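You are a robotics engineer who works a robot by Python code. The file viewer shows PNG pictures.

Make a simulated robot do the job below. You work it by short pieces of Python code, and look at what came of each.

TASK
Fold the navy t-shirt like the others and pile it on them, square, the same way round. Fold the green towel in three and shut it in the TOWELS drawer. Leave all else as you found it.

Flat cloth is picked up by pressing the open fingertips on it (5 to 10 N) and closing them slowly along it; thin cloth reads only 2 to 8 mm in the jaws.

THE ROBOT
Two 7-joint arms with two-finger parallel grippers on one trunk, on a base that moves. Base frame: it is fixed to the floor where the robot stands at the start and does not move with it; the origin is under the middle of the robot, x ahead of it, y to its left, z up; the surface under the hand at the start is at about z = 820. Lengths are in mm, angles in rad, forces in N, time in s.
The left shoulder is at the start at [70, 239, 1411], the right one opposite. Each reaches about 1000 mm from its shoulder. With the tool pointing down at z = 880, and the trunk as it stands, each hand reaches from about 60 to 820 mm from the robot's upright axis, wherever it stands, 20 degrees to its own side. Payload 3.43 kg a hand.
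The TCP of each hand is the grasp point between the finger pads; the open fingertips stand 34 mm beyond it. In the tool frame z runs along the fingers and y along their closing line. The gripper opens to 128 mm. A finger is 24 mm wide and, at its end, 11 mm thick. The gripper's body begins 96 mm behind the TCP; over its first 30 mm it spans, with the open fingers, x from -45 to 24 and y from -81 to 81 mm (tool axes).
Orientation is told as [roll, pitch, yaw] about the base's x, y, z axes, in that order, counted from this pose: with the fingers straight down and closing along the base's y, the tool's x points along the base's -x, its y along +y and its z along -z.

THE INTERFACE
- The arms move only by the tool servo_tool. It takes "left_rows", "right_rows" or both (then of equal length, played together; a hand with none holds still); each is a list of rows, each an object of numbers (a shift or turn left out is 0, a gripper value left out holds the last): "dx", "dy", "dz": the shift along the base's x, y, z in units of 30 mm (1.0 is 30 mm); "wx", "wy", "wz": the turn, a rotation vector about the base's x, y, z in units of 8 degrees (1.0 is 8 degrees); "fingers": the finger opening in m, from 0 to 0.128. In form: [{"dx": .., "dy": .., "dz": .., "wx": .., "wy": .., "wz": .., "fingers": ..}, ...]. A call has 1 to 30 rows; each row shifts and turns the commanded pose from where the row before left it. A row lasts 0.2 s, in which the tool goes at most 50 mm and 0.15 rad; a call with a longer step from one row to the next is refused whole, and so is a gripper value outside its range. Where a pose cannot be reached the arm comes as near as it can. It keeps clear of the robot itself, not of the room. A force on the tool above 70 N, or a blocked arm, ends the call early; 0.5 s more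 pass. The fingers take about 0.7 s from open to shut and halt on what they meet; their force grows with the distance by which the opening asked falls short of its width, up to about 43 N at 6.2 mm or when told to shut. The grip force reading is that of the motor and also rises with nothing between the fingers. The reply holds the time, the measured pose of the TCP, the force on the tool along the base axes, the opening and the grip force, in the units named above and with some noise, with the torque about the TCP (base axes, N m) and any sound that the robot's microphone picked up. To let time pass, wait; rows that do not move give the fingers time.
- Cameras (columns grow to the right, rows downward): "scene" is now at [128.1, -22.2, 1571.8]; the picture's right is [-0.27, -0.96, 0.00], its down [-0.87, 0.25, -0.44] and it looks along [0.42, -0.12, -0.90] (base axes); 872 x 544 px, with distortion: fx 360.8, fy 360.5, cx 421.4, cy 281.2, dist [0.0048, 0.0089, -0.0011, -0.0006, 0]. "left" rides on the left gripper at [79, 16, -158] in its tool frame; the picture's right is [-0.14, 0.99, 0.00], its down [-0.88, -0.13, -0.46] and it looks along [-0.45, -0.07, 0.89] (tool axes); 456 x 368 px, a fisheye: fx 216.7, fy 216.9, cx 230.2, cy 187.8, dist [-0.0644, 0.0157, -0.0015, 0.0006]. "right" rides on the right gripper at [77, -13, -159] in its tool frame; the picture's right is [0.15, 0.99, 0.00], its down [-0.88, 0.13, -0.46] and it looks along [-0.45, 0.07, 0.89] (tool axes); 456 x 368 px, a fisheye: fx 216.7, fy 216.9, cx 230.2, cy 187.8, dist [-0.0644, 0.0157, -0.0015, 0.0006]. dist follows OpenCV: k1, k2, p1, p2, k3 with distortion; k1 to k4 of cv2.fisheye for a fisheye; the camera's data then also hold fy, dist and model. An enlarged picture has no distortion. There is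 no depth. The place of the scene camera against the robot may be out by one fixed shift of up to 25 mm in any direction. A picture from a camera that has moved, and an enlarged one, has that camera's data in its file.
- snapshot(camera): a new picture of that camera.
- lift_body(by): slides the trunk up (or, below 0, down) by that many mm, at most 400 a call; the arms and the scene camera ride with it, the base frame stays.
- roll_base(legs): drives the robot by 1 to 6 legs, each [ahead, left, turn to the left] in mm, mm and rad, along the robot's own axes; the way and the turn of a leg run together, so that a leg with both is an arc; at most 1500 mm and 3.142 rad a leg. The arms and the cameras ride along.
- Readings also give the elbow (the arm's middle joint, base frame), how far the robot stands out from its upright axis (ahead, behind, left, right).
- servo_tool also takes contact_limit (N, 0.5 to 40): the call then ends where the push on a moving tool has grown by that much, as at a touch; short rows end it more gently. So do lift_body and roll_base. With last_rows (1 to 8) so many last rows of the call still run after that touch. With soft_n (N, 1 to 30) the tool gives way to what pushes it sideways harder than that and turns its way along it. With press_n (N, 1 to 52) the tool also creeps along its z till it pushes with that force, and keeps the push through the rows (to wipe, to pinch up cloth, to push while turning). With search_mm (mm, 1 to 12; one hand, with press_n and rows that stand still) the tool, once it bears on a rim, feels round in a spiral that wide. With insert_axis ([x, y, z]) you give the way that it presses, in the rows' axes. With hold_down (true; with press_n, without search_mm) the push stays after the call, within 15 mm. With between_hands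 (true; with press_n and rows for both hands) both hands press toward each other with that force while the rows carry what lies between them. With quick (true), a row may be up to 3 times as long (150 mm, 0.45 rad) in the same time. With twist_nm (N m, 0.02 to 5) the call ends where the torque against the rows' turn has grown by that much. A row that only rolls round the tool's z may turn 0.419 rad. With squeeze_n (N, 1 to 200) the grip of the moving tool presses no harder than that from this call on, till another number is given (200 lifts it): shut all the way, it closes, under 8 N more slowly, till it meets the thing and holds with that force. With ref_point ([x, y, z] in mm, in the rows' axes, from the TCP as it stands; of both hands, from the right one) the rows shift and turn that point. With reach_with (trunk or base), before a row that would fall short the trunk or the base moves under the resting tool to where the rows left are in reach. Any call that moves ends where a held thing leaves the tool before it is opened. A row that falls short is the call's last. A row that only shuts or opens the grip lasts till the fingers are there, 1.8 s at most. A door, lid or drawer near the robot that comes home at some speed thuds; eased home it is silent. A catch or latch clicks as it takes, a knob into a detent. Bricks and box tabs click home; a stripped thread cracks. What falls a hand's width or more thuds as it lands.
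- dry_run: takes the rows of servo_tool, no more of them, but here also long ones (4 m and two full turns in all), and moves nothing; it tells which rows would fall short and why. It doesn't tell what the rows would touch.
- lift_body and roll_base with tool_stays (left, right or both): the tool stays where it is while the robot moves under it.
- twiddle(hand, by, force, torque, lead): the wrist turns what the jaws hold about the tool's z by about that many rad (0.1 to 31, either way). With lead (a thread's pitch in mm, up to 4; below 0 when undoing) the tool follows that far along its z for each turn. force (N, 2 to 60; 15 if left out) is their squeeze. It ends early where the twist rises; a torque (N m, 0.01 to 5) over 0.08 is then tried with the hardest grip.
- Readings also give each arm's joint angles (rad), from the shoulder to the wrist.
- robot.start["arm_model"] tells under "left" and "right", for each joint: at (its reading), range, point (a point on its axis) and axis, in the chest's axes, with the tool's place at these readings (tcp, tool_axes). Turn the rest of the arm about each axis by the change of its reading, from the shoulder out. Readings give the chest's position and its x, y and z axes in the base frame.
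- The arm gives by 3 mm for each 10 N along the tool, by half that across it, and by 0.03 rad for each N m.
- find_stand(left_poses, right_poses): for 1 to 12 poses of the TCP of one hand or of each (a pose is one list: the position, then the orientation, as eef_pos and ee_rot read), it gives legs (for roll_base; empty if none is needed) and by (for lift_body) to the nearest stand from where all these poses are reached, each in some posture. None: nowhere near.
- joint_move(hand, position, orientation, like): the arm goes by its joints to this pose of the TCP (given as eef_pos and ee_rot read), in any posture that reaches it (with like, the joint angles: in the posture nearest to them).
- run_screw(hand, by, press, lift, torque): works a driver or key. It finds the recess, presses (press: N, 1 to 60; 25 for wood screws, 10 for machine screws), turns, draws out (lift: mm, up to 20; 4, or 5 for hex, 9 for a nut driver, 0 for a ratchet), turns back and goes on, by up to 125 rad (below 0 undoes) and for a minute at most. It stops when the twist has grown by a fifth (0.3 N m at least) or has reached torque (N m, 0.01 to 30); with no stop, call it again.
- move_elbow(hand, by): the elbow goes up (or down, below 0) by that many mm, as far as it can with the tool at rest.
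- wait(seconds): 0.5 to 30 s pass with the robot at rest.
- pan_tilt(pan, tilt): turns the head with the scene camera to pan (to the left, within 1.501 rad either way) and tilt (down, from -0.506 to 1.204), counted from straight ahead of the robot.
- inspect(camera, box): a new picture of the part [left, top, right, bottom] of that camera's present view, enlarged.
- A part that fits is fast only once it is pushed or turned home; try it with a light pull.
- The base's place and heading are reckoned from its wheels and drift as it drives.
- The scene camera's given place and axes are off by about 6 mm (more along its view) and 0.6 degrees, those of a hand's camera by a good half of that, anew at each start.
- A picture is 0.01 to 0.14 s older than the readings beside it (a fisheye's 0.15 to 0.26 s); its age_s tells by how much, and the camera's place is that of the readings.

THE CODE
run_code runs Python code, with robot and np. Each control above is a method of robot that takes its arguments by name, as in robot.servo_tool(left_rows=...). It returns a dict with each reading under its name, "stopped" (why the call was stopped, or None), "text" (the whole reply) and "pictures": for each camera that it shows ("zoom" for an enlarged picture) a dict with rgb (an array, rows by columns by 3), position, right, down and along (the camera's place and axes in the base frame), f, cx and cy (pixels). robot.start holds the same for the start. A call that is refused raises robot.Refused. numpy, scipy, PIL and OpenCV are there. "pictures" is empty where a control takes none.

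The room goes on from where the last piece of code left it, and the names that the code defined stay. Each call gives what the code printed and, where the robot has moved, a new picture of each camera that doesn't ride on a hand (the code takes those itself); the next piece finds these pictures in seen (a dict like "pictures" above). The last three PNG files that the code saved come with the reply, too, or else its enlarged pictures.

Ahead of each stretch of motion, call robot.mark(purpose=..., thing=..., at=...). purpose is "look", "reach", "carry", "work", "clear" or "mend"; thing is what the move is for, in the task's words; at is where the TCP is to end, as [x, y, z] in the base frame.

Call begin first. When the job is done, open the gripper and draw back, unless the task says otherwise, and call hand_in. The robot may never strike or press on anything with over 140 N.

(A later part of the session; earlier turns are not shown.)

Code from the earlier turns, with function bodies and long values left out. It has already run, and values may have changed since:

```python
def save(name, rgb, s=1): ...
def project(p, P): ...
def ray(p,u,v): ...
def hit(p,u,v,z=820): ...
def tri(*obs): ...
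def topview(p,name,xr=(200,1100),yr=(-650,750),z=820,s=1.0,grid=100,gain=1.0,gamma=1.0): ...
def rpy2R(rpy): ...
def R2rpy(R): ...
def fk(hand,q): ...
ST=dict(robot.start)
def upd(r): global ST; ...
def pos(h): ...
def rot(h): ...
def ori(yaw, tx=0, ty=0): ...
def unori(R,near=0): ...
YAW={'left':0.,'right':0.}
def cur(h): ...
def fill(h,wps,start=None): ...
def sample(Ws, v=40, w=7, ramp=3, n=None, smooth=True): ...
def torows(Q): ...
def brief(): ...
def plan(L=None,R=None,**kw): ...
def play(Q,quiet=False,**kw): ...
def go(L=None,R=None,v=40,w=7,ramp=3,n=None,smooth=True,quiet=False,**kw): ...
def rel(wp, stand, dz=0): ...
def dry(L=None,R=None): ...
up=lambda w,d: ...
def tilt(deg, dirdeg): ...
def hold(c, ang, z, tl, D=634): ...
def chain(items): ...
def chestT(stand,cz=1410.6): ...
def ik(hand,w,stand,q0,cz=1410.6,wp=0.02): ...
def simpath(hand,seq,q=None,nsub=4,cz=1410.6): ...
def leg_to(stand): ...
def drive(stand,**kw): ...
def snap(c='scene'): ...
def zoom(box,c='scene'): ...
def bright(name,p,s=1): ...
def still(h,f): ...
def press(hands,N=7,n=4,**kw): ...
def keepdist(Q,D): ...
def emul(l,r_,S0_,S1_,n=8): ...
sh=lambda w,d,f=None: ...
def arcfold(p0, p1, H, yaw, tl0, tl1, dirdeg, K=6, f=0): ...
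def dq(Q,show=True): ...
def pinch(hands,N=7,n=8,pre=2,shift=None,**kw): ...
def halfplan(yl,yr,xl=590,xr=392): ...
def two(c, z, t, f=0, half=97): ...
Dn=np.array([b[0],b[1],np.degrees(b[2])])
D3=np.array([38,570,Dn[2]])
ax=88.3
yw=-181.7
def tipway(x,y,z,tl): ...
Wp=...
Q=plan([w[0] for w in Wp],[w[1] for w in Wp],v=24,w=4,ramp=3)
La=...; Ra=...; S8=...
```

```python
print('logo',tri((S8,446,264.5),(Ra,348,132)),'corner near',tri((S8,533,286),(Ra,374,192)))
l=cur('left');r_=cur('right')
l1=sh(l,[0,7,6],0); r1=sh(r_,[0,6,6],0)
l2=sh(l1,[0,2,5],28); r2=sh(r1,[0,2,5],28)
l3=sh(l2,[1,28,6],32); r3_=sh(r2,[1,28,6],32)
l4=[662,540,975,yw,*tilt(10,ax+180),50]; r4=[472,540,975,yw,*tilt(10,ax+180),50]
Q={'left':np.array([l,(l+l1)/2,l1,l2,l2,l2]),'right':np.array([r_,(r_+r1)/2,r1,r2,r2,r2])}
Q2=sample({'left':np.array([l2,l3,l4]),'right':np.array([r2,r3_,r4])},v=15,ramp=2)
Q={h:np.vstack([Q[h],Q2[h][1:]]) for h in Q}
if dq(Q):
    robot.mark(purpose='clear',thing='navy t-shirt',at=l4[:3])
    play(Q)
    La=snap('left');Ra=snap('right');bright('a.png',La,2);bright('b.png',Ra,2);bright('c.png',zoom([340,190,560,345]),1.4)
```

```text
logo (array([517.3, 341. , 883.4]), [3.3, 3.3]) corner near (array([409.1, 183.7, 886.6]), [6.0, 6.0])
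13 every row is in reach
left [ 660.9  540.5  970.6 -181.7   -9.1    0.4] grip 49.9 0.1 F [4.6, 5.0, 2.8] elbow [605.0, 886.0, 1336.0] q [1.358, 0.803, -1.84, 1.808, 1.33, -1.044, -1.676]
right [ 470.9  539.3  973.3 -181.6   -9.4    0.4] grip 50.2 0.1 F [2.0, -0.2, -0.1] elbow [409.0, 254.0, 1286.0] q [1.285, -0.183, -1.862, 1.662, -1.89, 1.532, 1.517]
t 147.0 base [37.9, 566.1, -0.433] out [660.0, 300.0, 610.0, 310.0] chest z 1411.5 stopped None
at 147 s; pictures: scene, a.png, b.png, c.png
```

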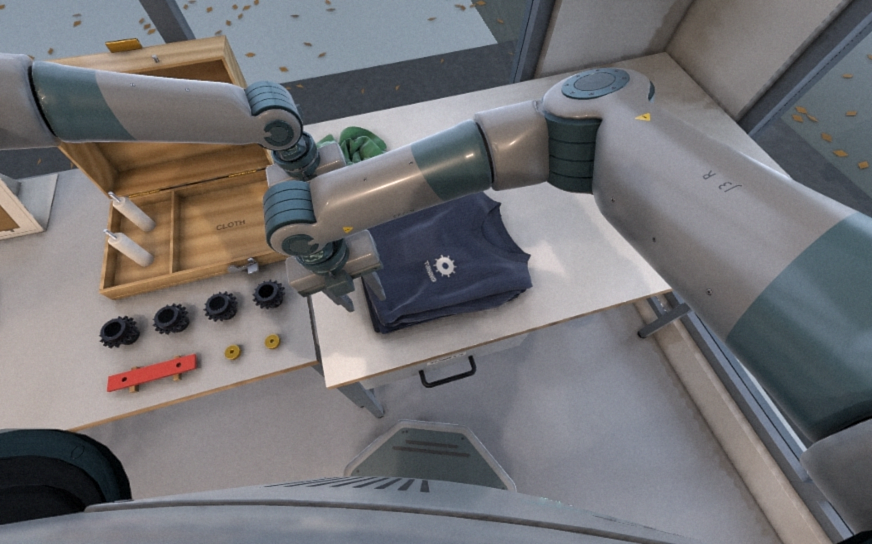

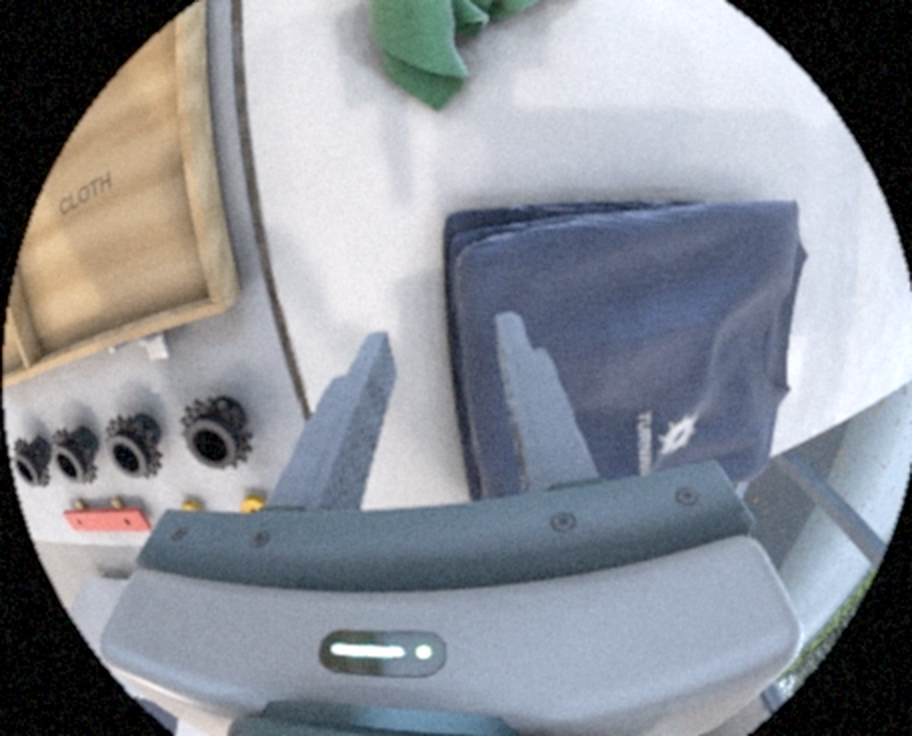

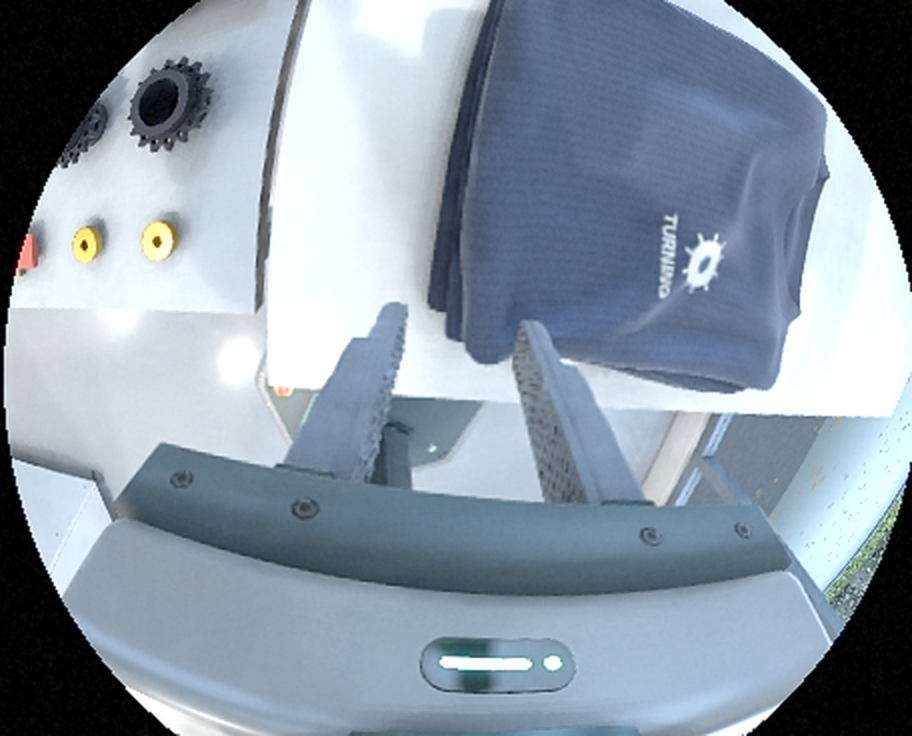

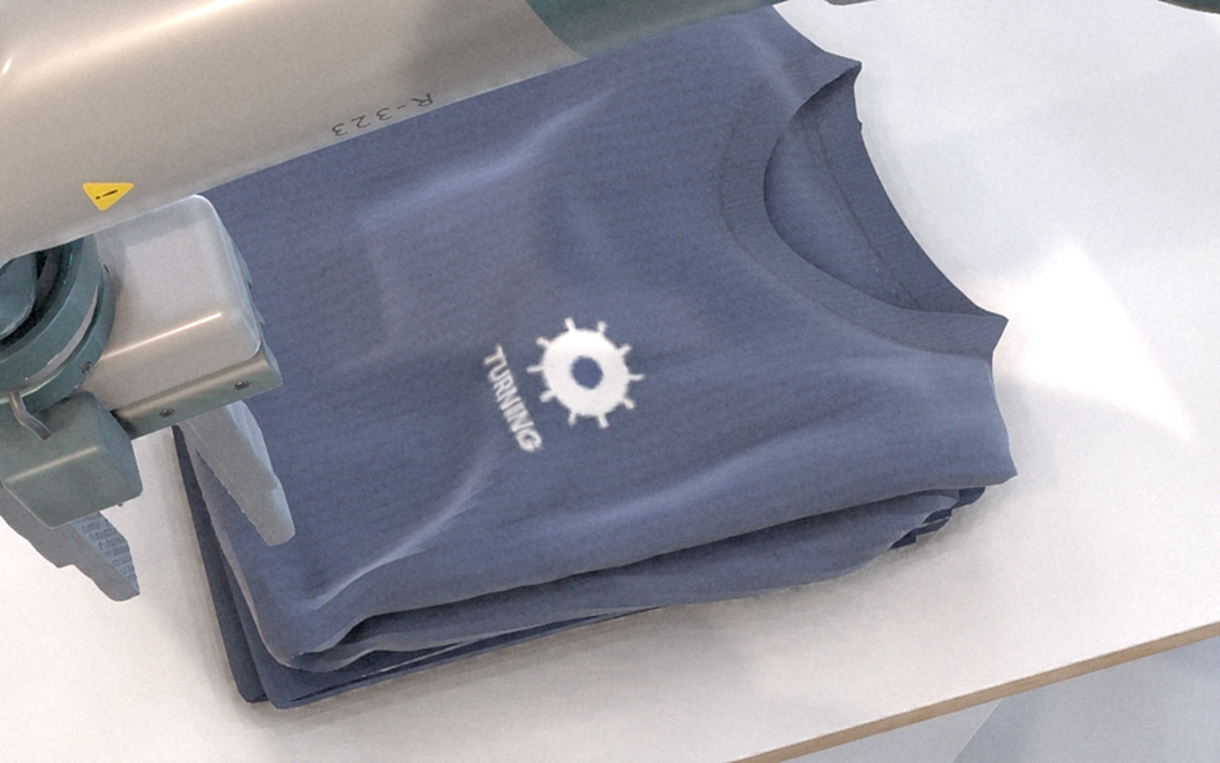

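```python
Q=plan([[640,610,1010,-120,0,0,50]],[[480,110,1000,-120,0,0,50]],v=40,w=8,ramp=3)
if dq(Q):
    play(Q)
    S9=snap(); topview(S9,'c.png',gain=1.2,gamma=0.7,xr=(300,800),yr=(0,700),grid=50,s=1.6,z=868)
    Zt=zoom([285,115,405,215]); save('a.png',Zt['rgb'],1.4)
    La=snap('left'); save('b.png',La['rgb'],2)
```

```text
14 every row is in reach
left [ 639.7  609.1 1010.3 -119.9   -0.2   -0. ] grip 49.9 0.0 F [3.6, 3.5, 2.4] elbow [591.0, 931.0, 1353.0] q [1.386, 0.916, -1.791, 1.969, 1.312, -1.276, -0.559]
right [ 479.   109.4  999.3 -120.     0.2    0.1] grip 50.2 0.1 F [1.7, 0.1, 0.2] elbow [213.0, -53.0, 1377.0] q [1.504, 0.696, -1.958, 1.751, -1.707, 1.154, -0.386]
t 150.4 base [37.9, 566.1, -0.433] out [660.0, 300.0, 640.0, 570.0] chest z 1412.3 stopped None
at 150 s; pictures: scene, c.png, a.png, b.png
```

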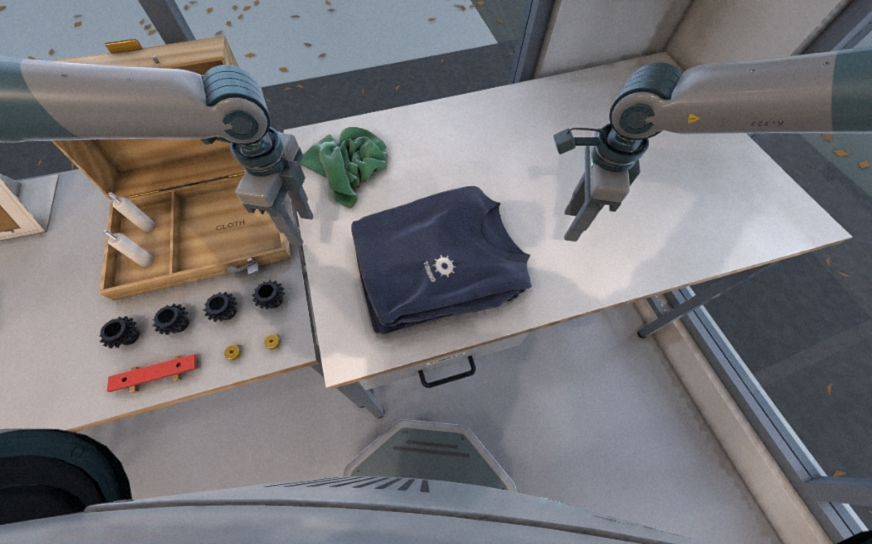

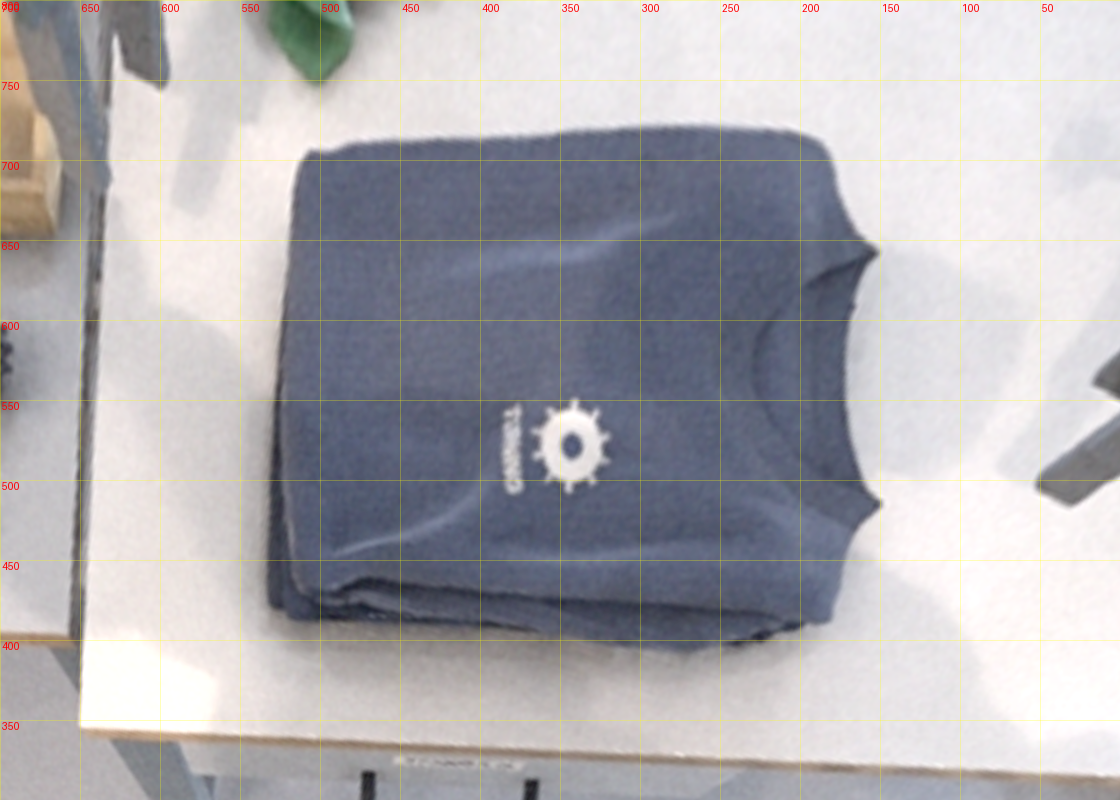

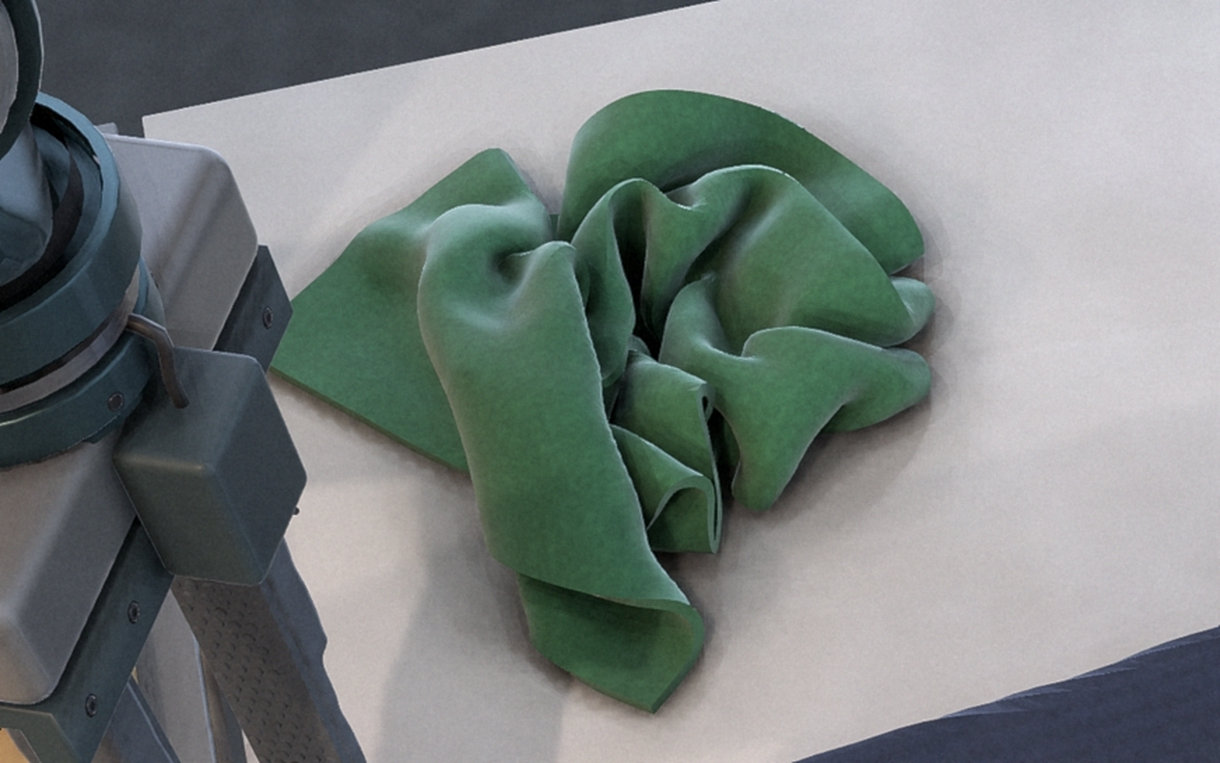

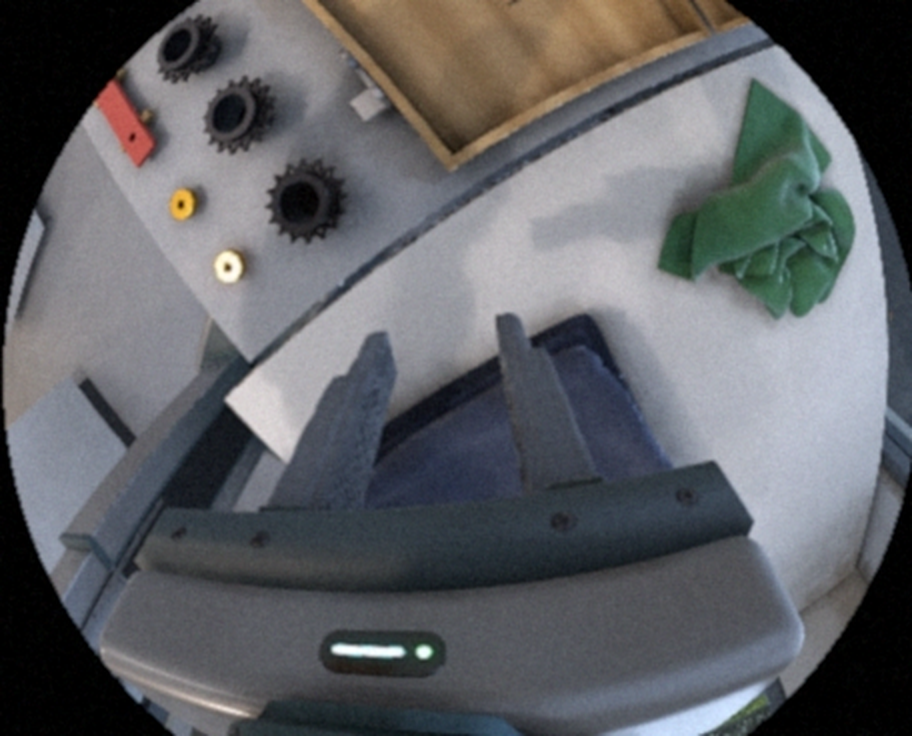

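```python
Zl=zoom([320,30,440,170],'left'); save('a.png',np.clip(Zl['rgb']/255.*1.3,0,1)**0.8*255,2.2)
Zt2=zoom([320,155,385,212]); save('b.png',np.clip(Zt2['rgb']/255.*1.3,0,1)**0.8*255,1.3)
topview(Zt,'c.png',gain=1.3,gamma=0.8,xr=(740,1100),yr=(320,680),grid=50,s=2.6,z=824)
print('A',tri((Zt,270/1.4,368/1.4),(La,377,39.5)),'B',tri((Zt,653/1.4,710/1.4),(La,329.5,132.5)))
```

```text
A (array([1035.6,  600.3,  772.8]), [1.7, 1.7]) B (array([793.3, 502. , 807.6]), [1.7, 1.7])
at 150 s; pictures: a.png, b.png, c.png
```

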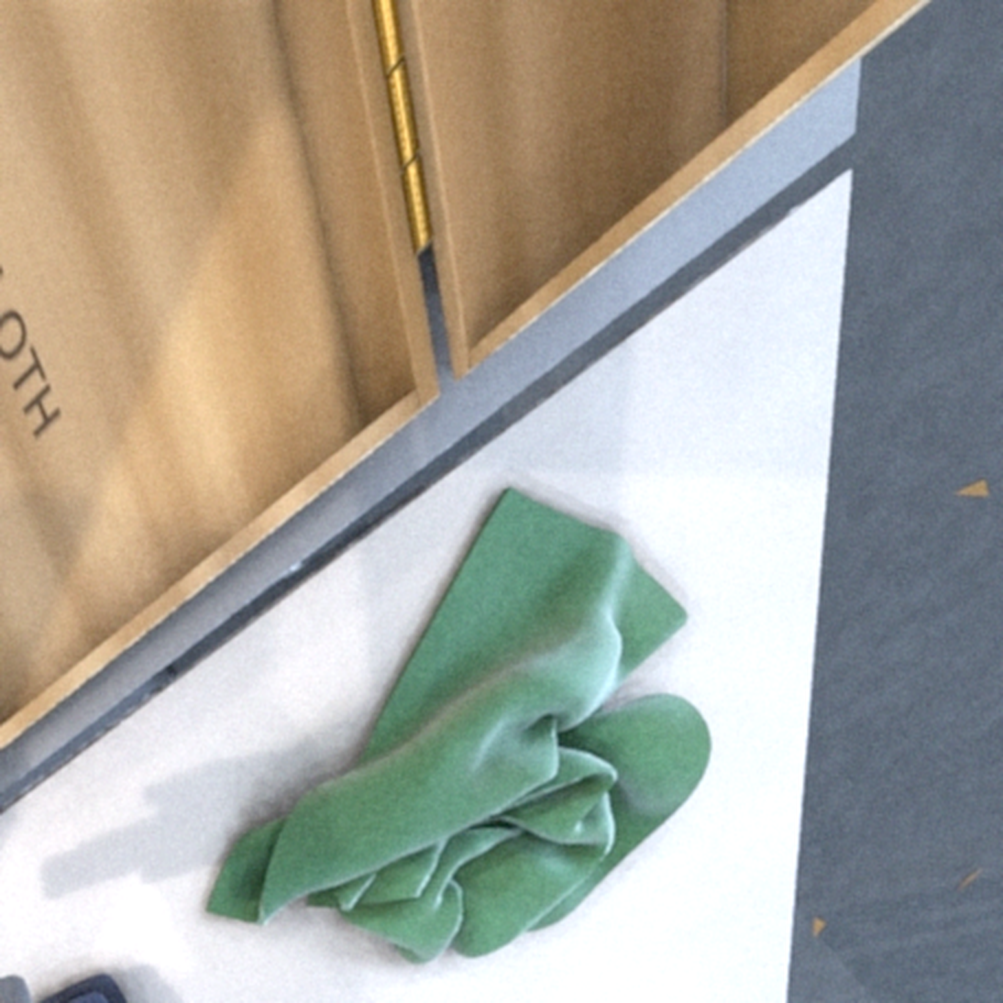

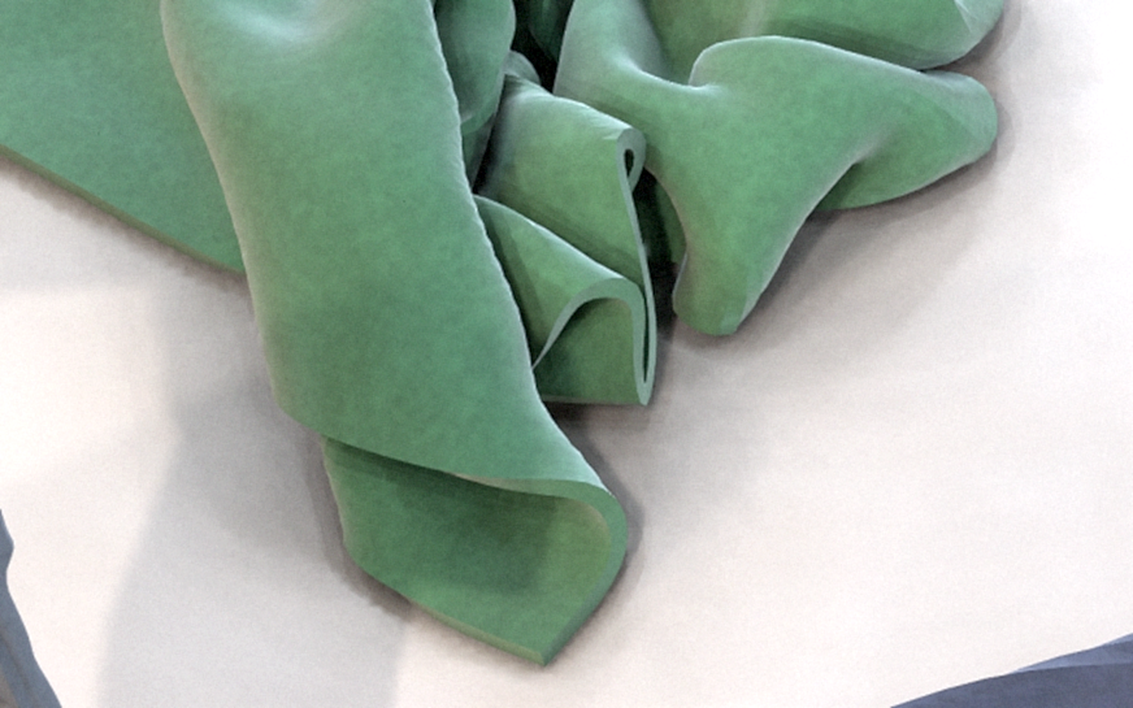

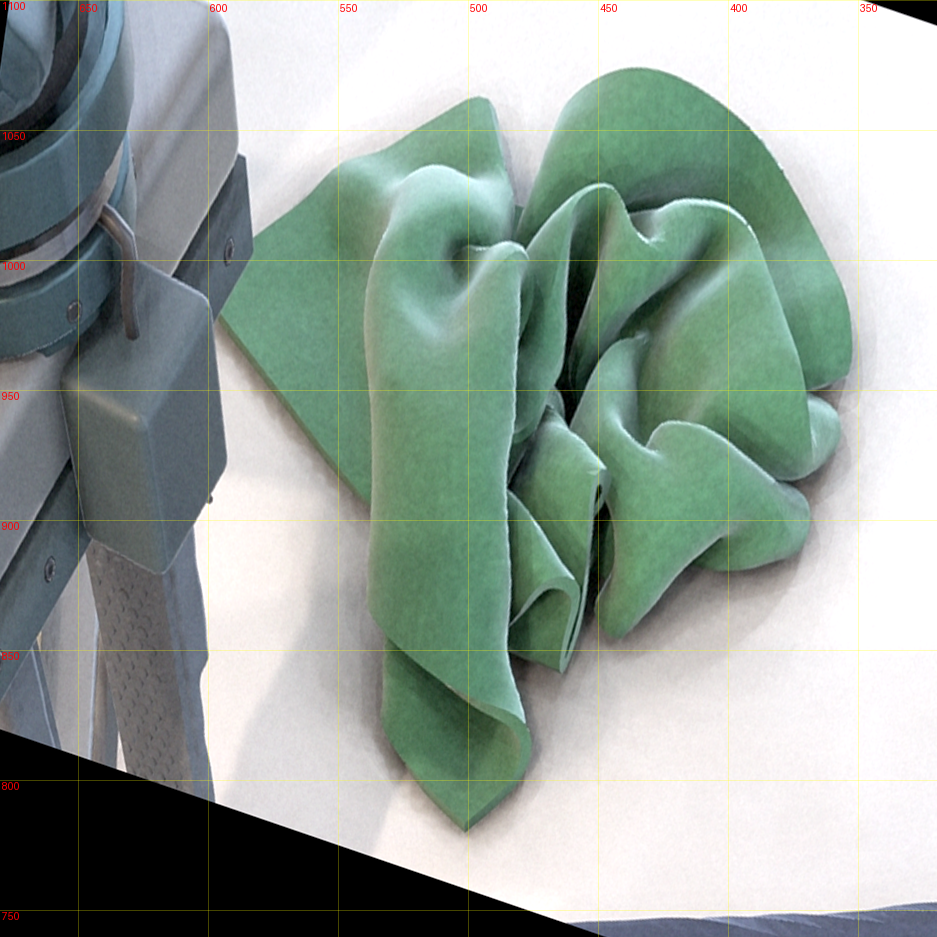

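```python
def drive_via(stands,**kw):
    b0=list(ST['robot x, y, heading']); legs=[]
    for s in stands:
        legs.append(leg_to(s)); ST['robot x, y, heading']=[s[0],s[1],np.radians(s[2])]
    ST['robot x, y, heading']=b0; print(legs)
    r=upd(robot.roll_base(legs=legs,**kw)); dh=np.degrees(ST['robot x, y, heading'][2]-b0[2])
    for h in YAW: YAW[h]=unori(rot(h),YAW[h]+dh)[0]
    print(r.get('cut short')); brief(); return r
E1=np.array([260,245,4.])
pl=[975,570,935,90,0,0,52]; pr=[803,502,935,0,0,0,74]
r=dry([rel(w,E1) for w in (pl,up(pl,-79))],[rel(w,E1) for w in (pr,up(pr,-79))])
if 'every row' in r['text']:
    robot.mark(purpose='reach',thing='green towel',at=[975,570,856])
    drive_via([[60,330,-10],E1])
    upd(robot.pan_tilt(pan=0.1,tilt=1.0))
    S10=snap(); La=snap('left')
    topview(S10,'a.png',gain=1.2,gamma=0.8,xr=(600,1150),yr=(200,800),grid=50,s=1.6,z=824)
    topview(La,'b.png',gain=1.2,gamma=0.8,xr=(600,1150),yr=(200,800),grid=50,s=1.6,z=824)
```

```text
left hand would fall short: row 1, 2 (row 1: joint 7 at its end (1 is at the shoulder); short by 71.0 mm and 0.995 rad; another posture of the arm reaches the last pose; with reach_with the robot looks for a place from which the rows are in reach)
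at 150 s; pictures: scene
```

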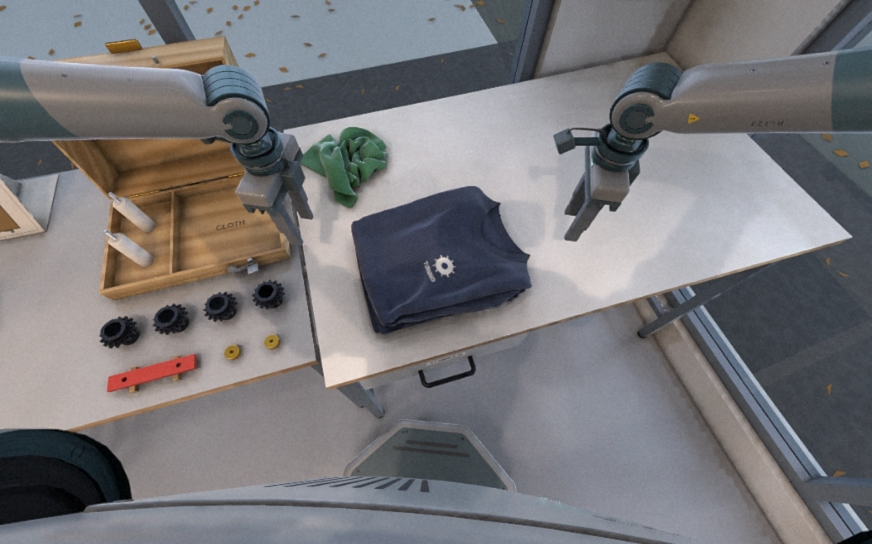

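```python
ok=dq(plan([rel(w,E1) for w in (pl,up(pl,-79))],[rel(w,E1) for w in (pr,up(pr,-79))]))
if ok:
    robot.mark(purpose='reach',thing='green towel',at=[975,570,856])
    drive_via([[60,330,-10],E1])
    upd(robot.pan_tilt(pan=0.1,tilt=1.0))
    S10=snap(); La=snap('left')
    topview(S10,'a.png',gain=1.2,gamma=0.8,xr=(600,1150),yr=(200,800),grid=50,s=1.6,z=824)
    topview(La,'b.png',gain=1.2,gamma=0.8,xr=(600,1150),yr=(200,800),grid=50,s=1.6,z=824)
```

```text
32 every row is in reach
[[91.96533263143165, -219.2899751890788, 0.2584670748005671], [204.68327576241597, -74.60176823336818, 0.24434609527920614]]
None
left [ 765.9  583.  1010.2  -90.5   -0.2   -0.1] grip 49.9 0.1 F [1.4, 5.5, 2.3] elbow [566.0, 839.0, 1353.0] q [1.386, 0.918, -1.791, 1.969, 1.312, -1.274, -0.56]
right [871.4  68.  999.8 -90.6   0.1   0.1] grip 50.2 0.2 F [1.7, 0.9, 0.2] elbow [720.0, -204.0, 1377.0] q [1.504, 0.696, -1.958, 1.752, -1.709, 1.155, -0.382]
t 154.5 base [266.6, 252.2, 0.089] out [660.0, 300.0, 640.0, 570.0] chest z 1412.3 stopped None
at 156 s; pictures: scene, a.png, b.png
```

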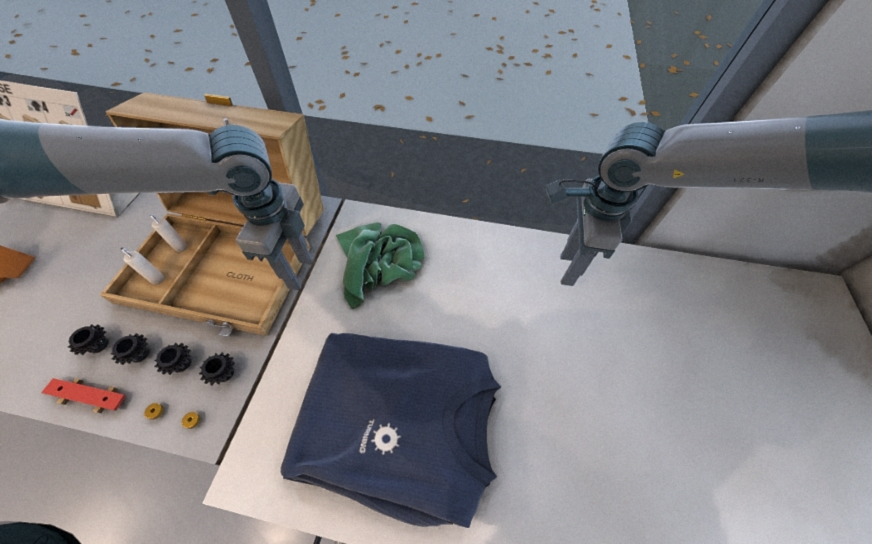

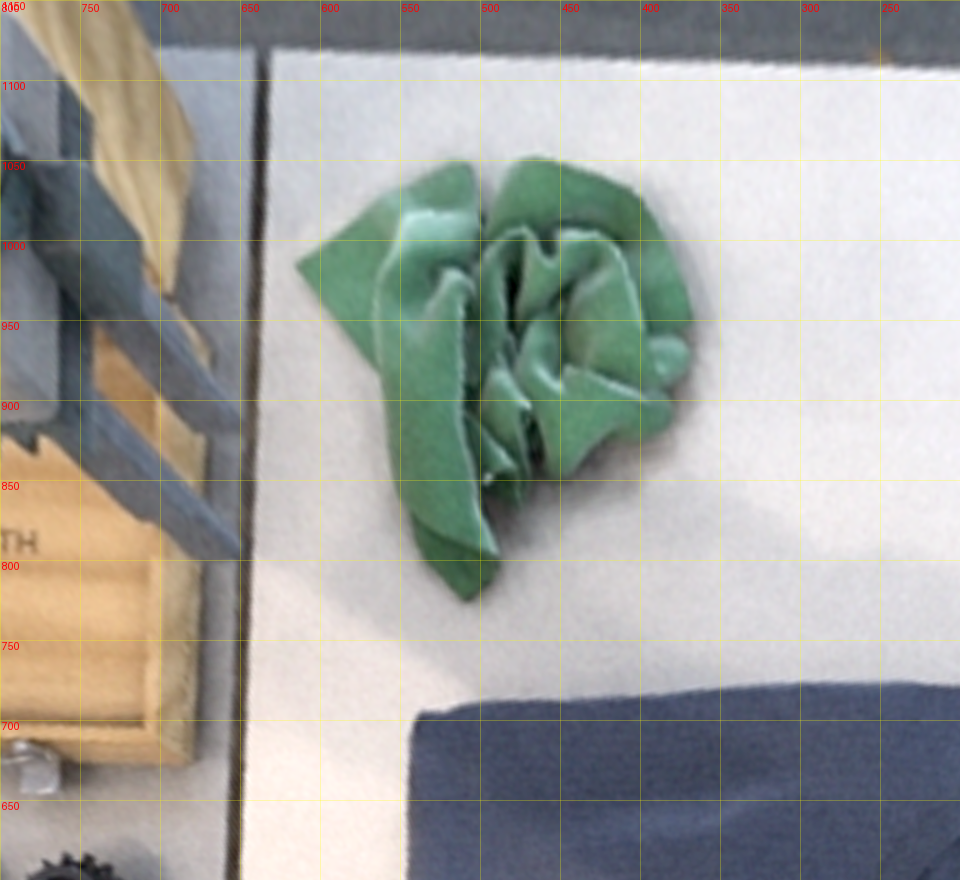

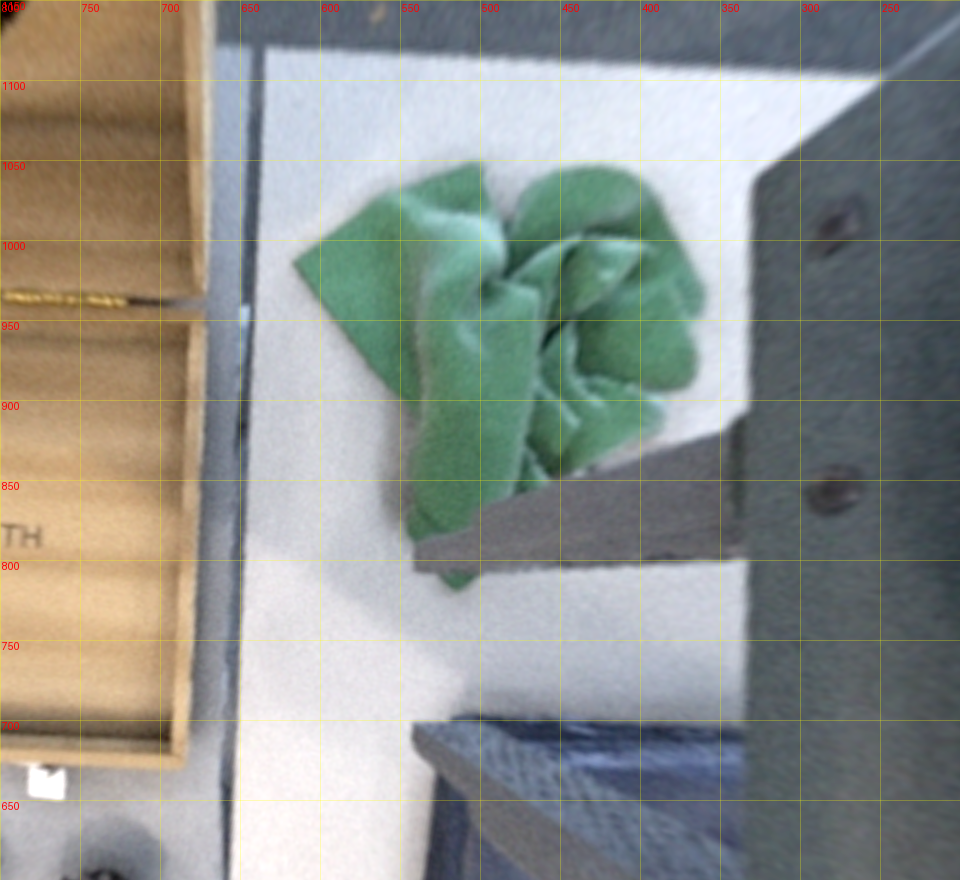

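```python
Zt=zoom([325,215,435,315]); save('a.png',np.clip(Zt['rgb']/255.*1.3,0,1)**0.8*255,1.5)
Ra=snap('right'); bright('b.png',Ra,2)
uv=project(La,[[930,480,840]])[0]; print(uv)
Zl=zoom([uv[0]-70,uv[1]-70,uv[0]+70,uv[1]+70],'left'); save('c.png',np.clip(Zl['rgb']/255.*1.3,0,1)**0.8*255,2)
```

```text
[325.7 183.6]
at 156 s; pictures: a.png, b.png, c.png
```

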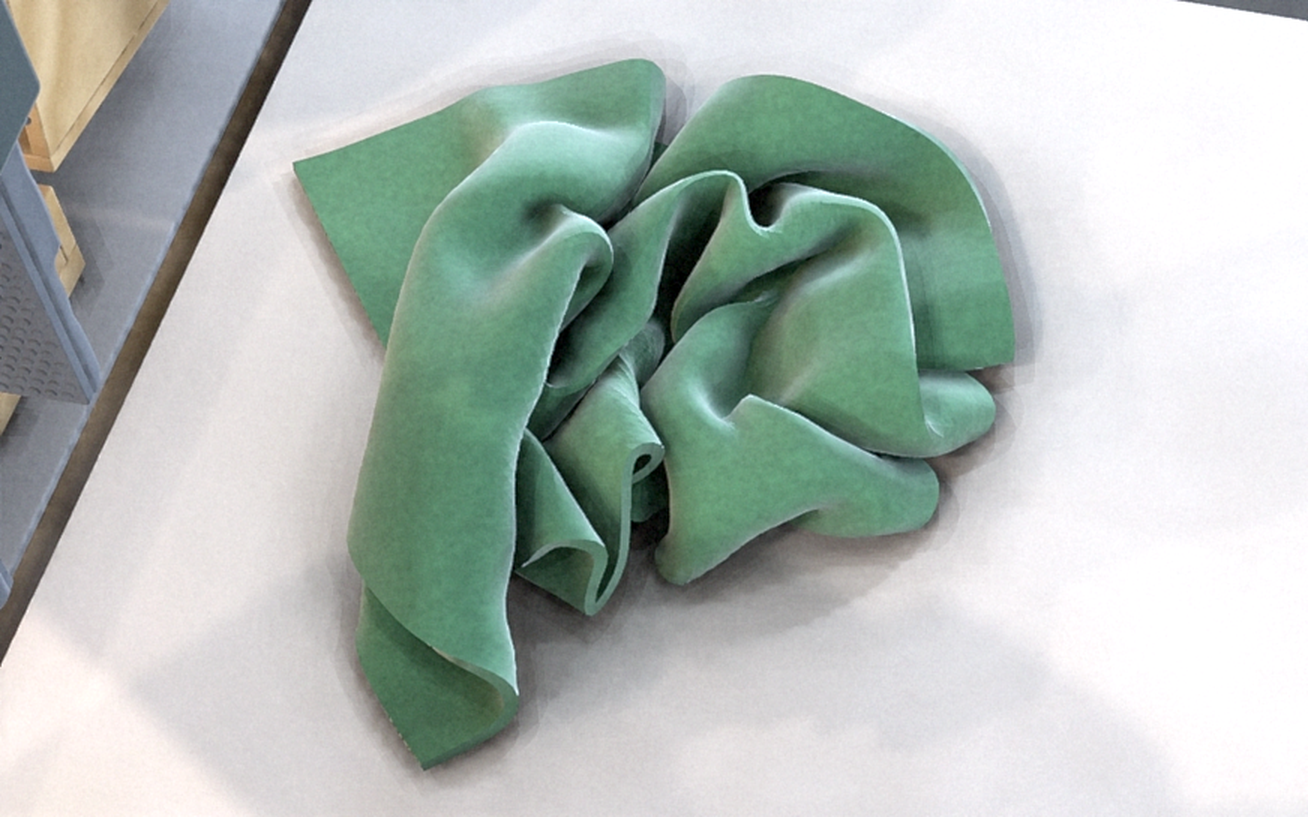

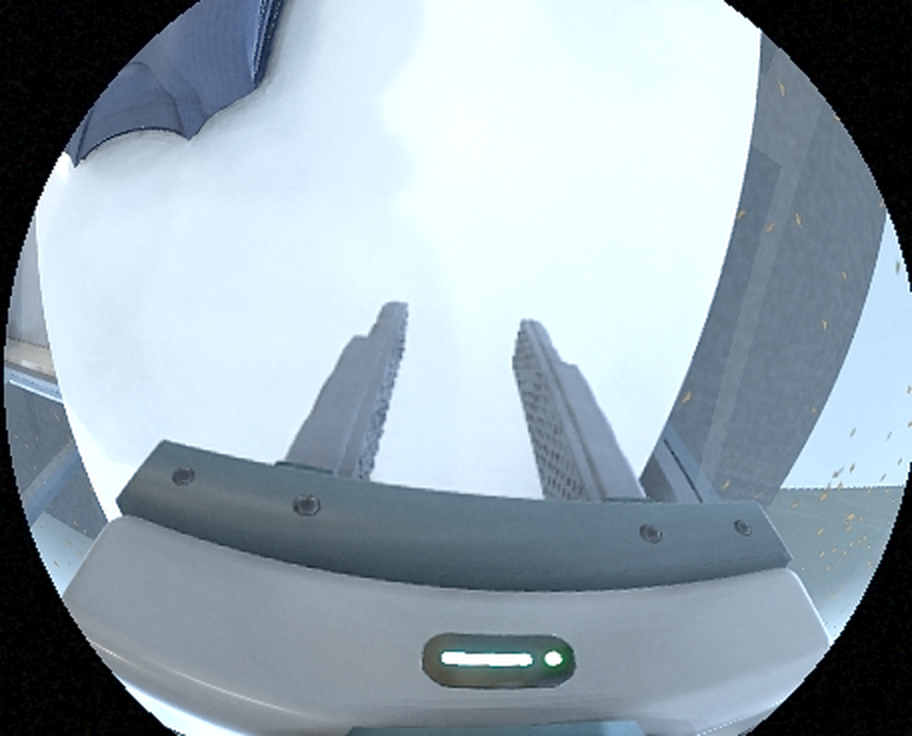

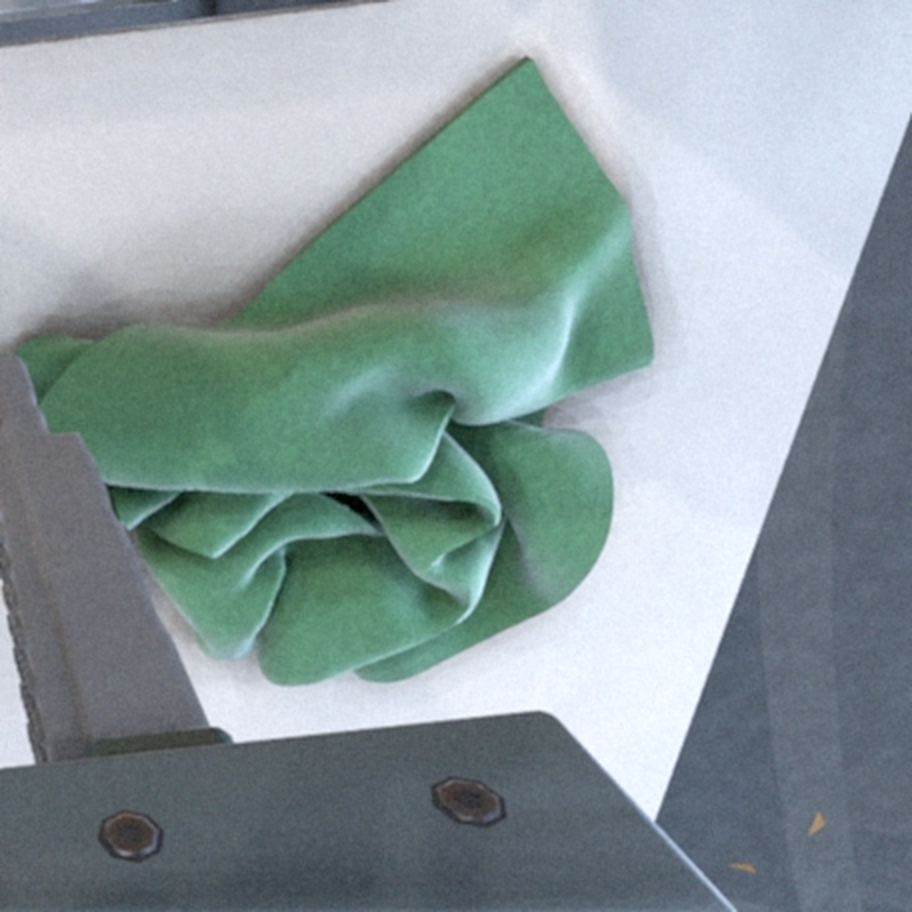

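```python
Lw=[[830,545,1000,45,0,0,52],[930,565,970,80,0,0,52],[981,584,925,83,0,0,52]]
Rw=[[820,190,990,-160,0,0,70],[790,380,965,-192,0,0,74],[803,512,925,-198,0,0,74]]
Q=plan(Lw,Rw,v=36,w=8,ramp=3)
Qd={h:np.vstack([Q[h],np.array(up(Q[h][-1],-70))]) for h in Q}
if dq(Qd):
    play(Q)
    La=snap('left');Ra=snap('right')
    topview(La,'a.png',gain=1.2,gamma=0.8,xr=(850,1100),yr=(450,720),grid=25,s=3,z=824)
    topview(Ra,'b.png',gain=1.2,gamma=0.8,xr=(680,930),yr=(380,650),grid=25,s=3,z=824)
```

```text
31 every row is in reach
left [981.4 584.8 924.6  82.9  -0.4   0.2] grip 51.0 0.1 F [-0.8, -6.0, -2.5] elbow [669.0, 685.0, 1262.0] q [1.176, 0.456, -1.473, 0.937, 1.332, -1.299, 1.861]
right [ 803.   512.3  925.4 -198.    -0.     0.3] grip 73.3 0.0 F [2.0, 0.3, 0.5] elbow [714.0, 197.0, 1262.0] q [1.204, -0.278, -1.77, 0.974, -1.819, 1.3, 1.719]
t 162.1 base [266.5, 252.2, 0.089] out [810.0, 300.0, 480.0, 310.0] chest z 1412.3 stopped None
at 162 s; pictures: scene, a.png, b.png
```

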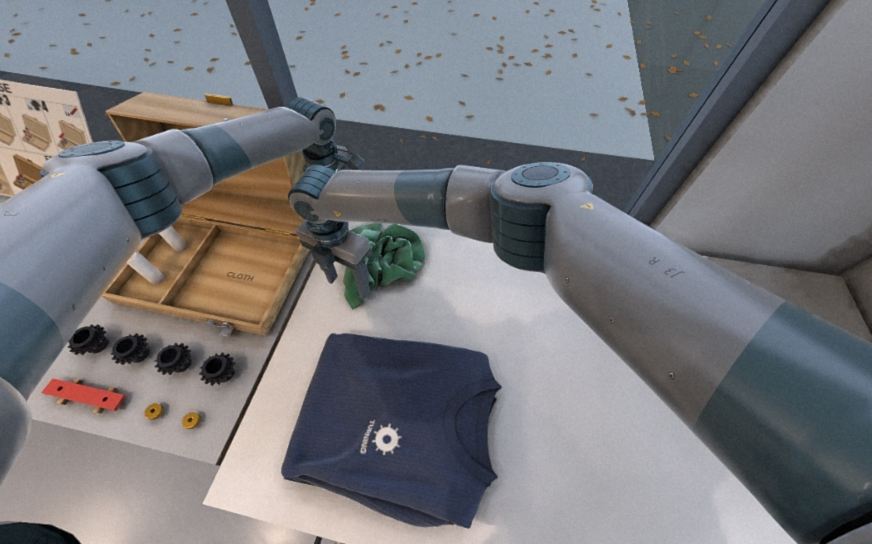

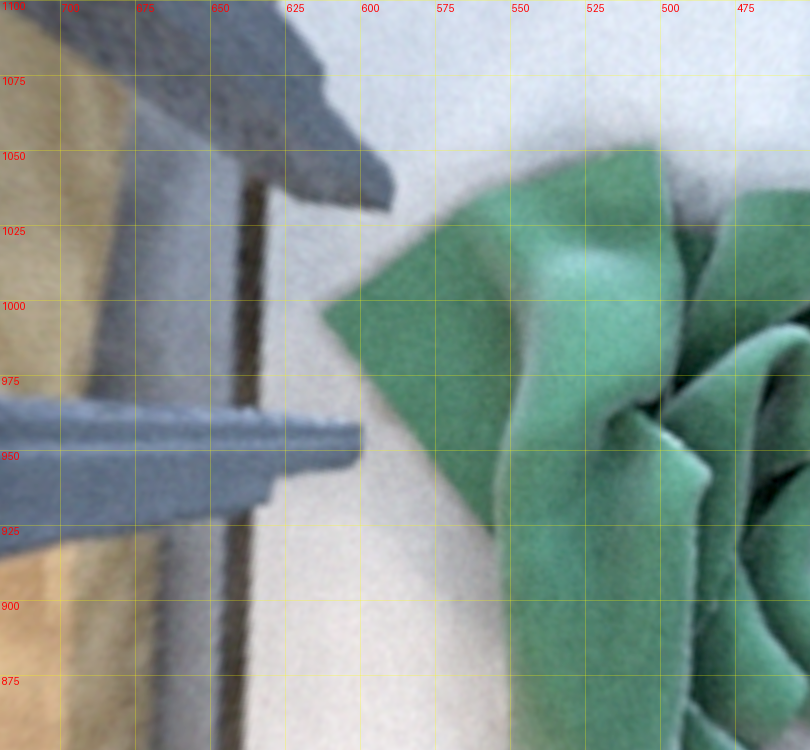

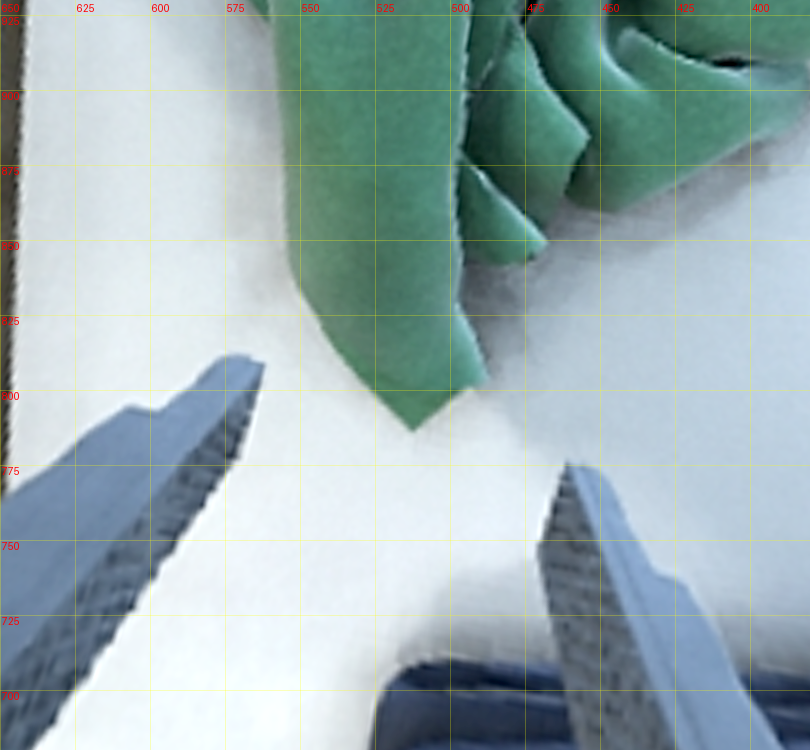

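```python
Q=plan([[987,578,895,83,0,0,52],[987,577,864,83,0,0,52]],[[811,516,895,-198,0,0,80],[812,516,861,-198,0,0,80]],v=18,ramp=2)
if dq(Q):
    play(Q)
    pinch(['left','right'],N=7,n=10,pre=3)
    bright('a.png',zoom([130,80,330,280],'left'),1.5); bright('b.png',zoom([130,80,330,280],'right'),1.5)
```

```text
6 every row is in reach
left [986.7 576.9 864.4  82.9   0.2  -0.1] grip 51.0 0.0 F [-0.2, -5.1, -2.4] elbow [676.0, 642.0, 1234.0] q [1.119, 0.349, -1.501, 0.728, 1.339, -1.194, 1.773]
right [ 812.1  516.6  860.8 -198.    -0.1   -0.3] grip 80.3 0.1 F [2.3, 0.5, 0.7] elbow [680.0, 228.0, 1228.0] q [1.096, -0.363, -1.805, 0.712, -1.841, 1.204, 1.576]
t 164.8 base [266.5, 252.2, 0.089] out [820.0, 300.0, 430.0, 310.0] chest z 1412.0 stopped None
[]
left [988.6 575.4 858.2  82.9   0.1  -0.3] grip 19.2 0.5 F [-1.2, -4.0, 1.3] elbow [677.0, 634.0, 1230.0] q [1.11, 0.33, -1.491, 0.686, 1.335, -1.183, 1.749]
right [ 812.   517.1  853.8 -198.    -0.2   -0.1] grip 29.4 0.0 F [2.7, 0.3, 1.0] elbow [674.0, 234.0, 1224.0] q [1.08, -0.38, -1.806, 0.661, -1.838, 1.196, 1.545]
t 168.2 base [266.5, 252.2, 0.087] out [820.0, 300.0, 420.0, 320.0] chest z 1411.8 stopped stopped in row 9 (right hand): the force on the tool passed its limit at 105 N (the readings are from after the stop); the commanded pose is now the measured one
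at 168 s; hardest force stop 105 N; pictures: scene, a.png, b.png
```

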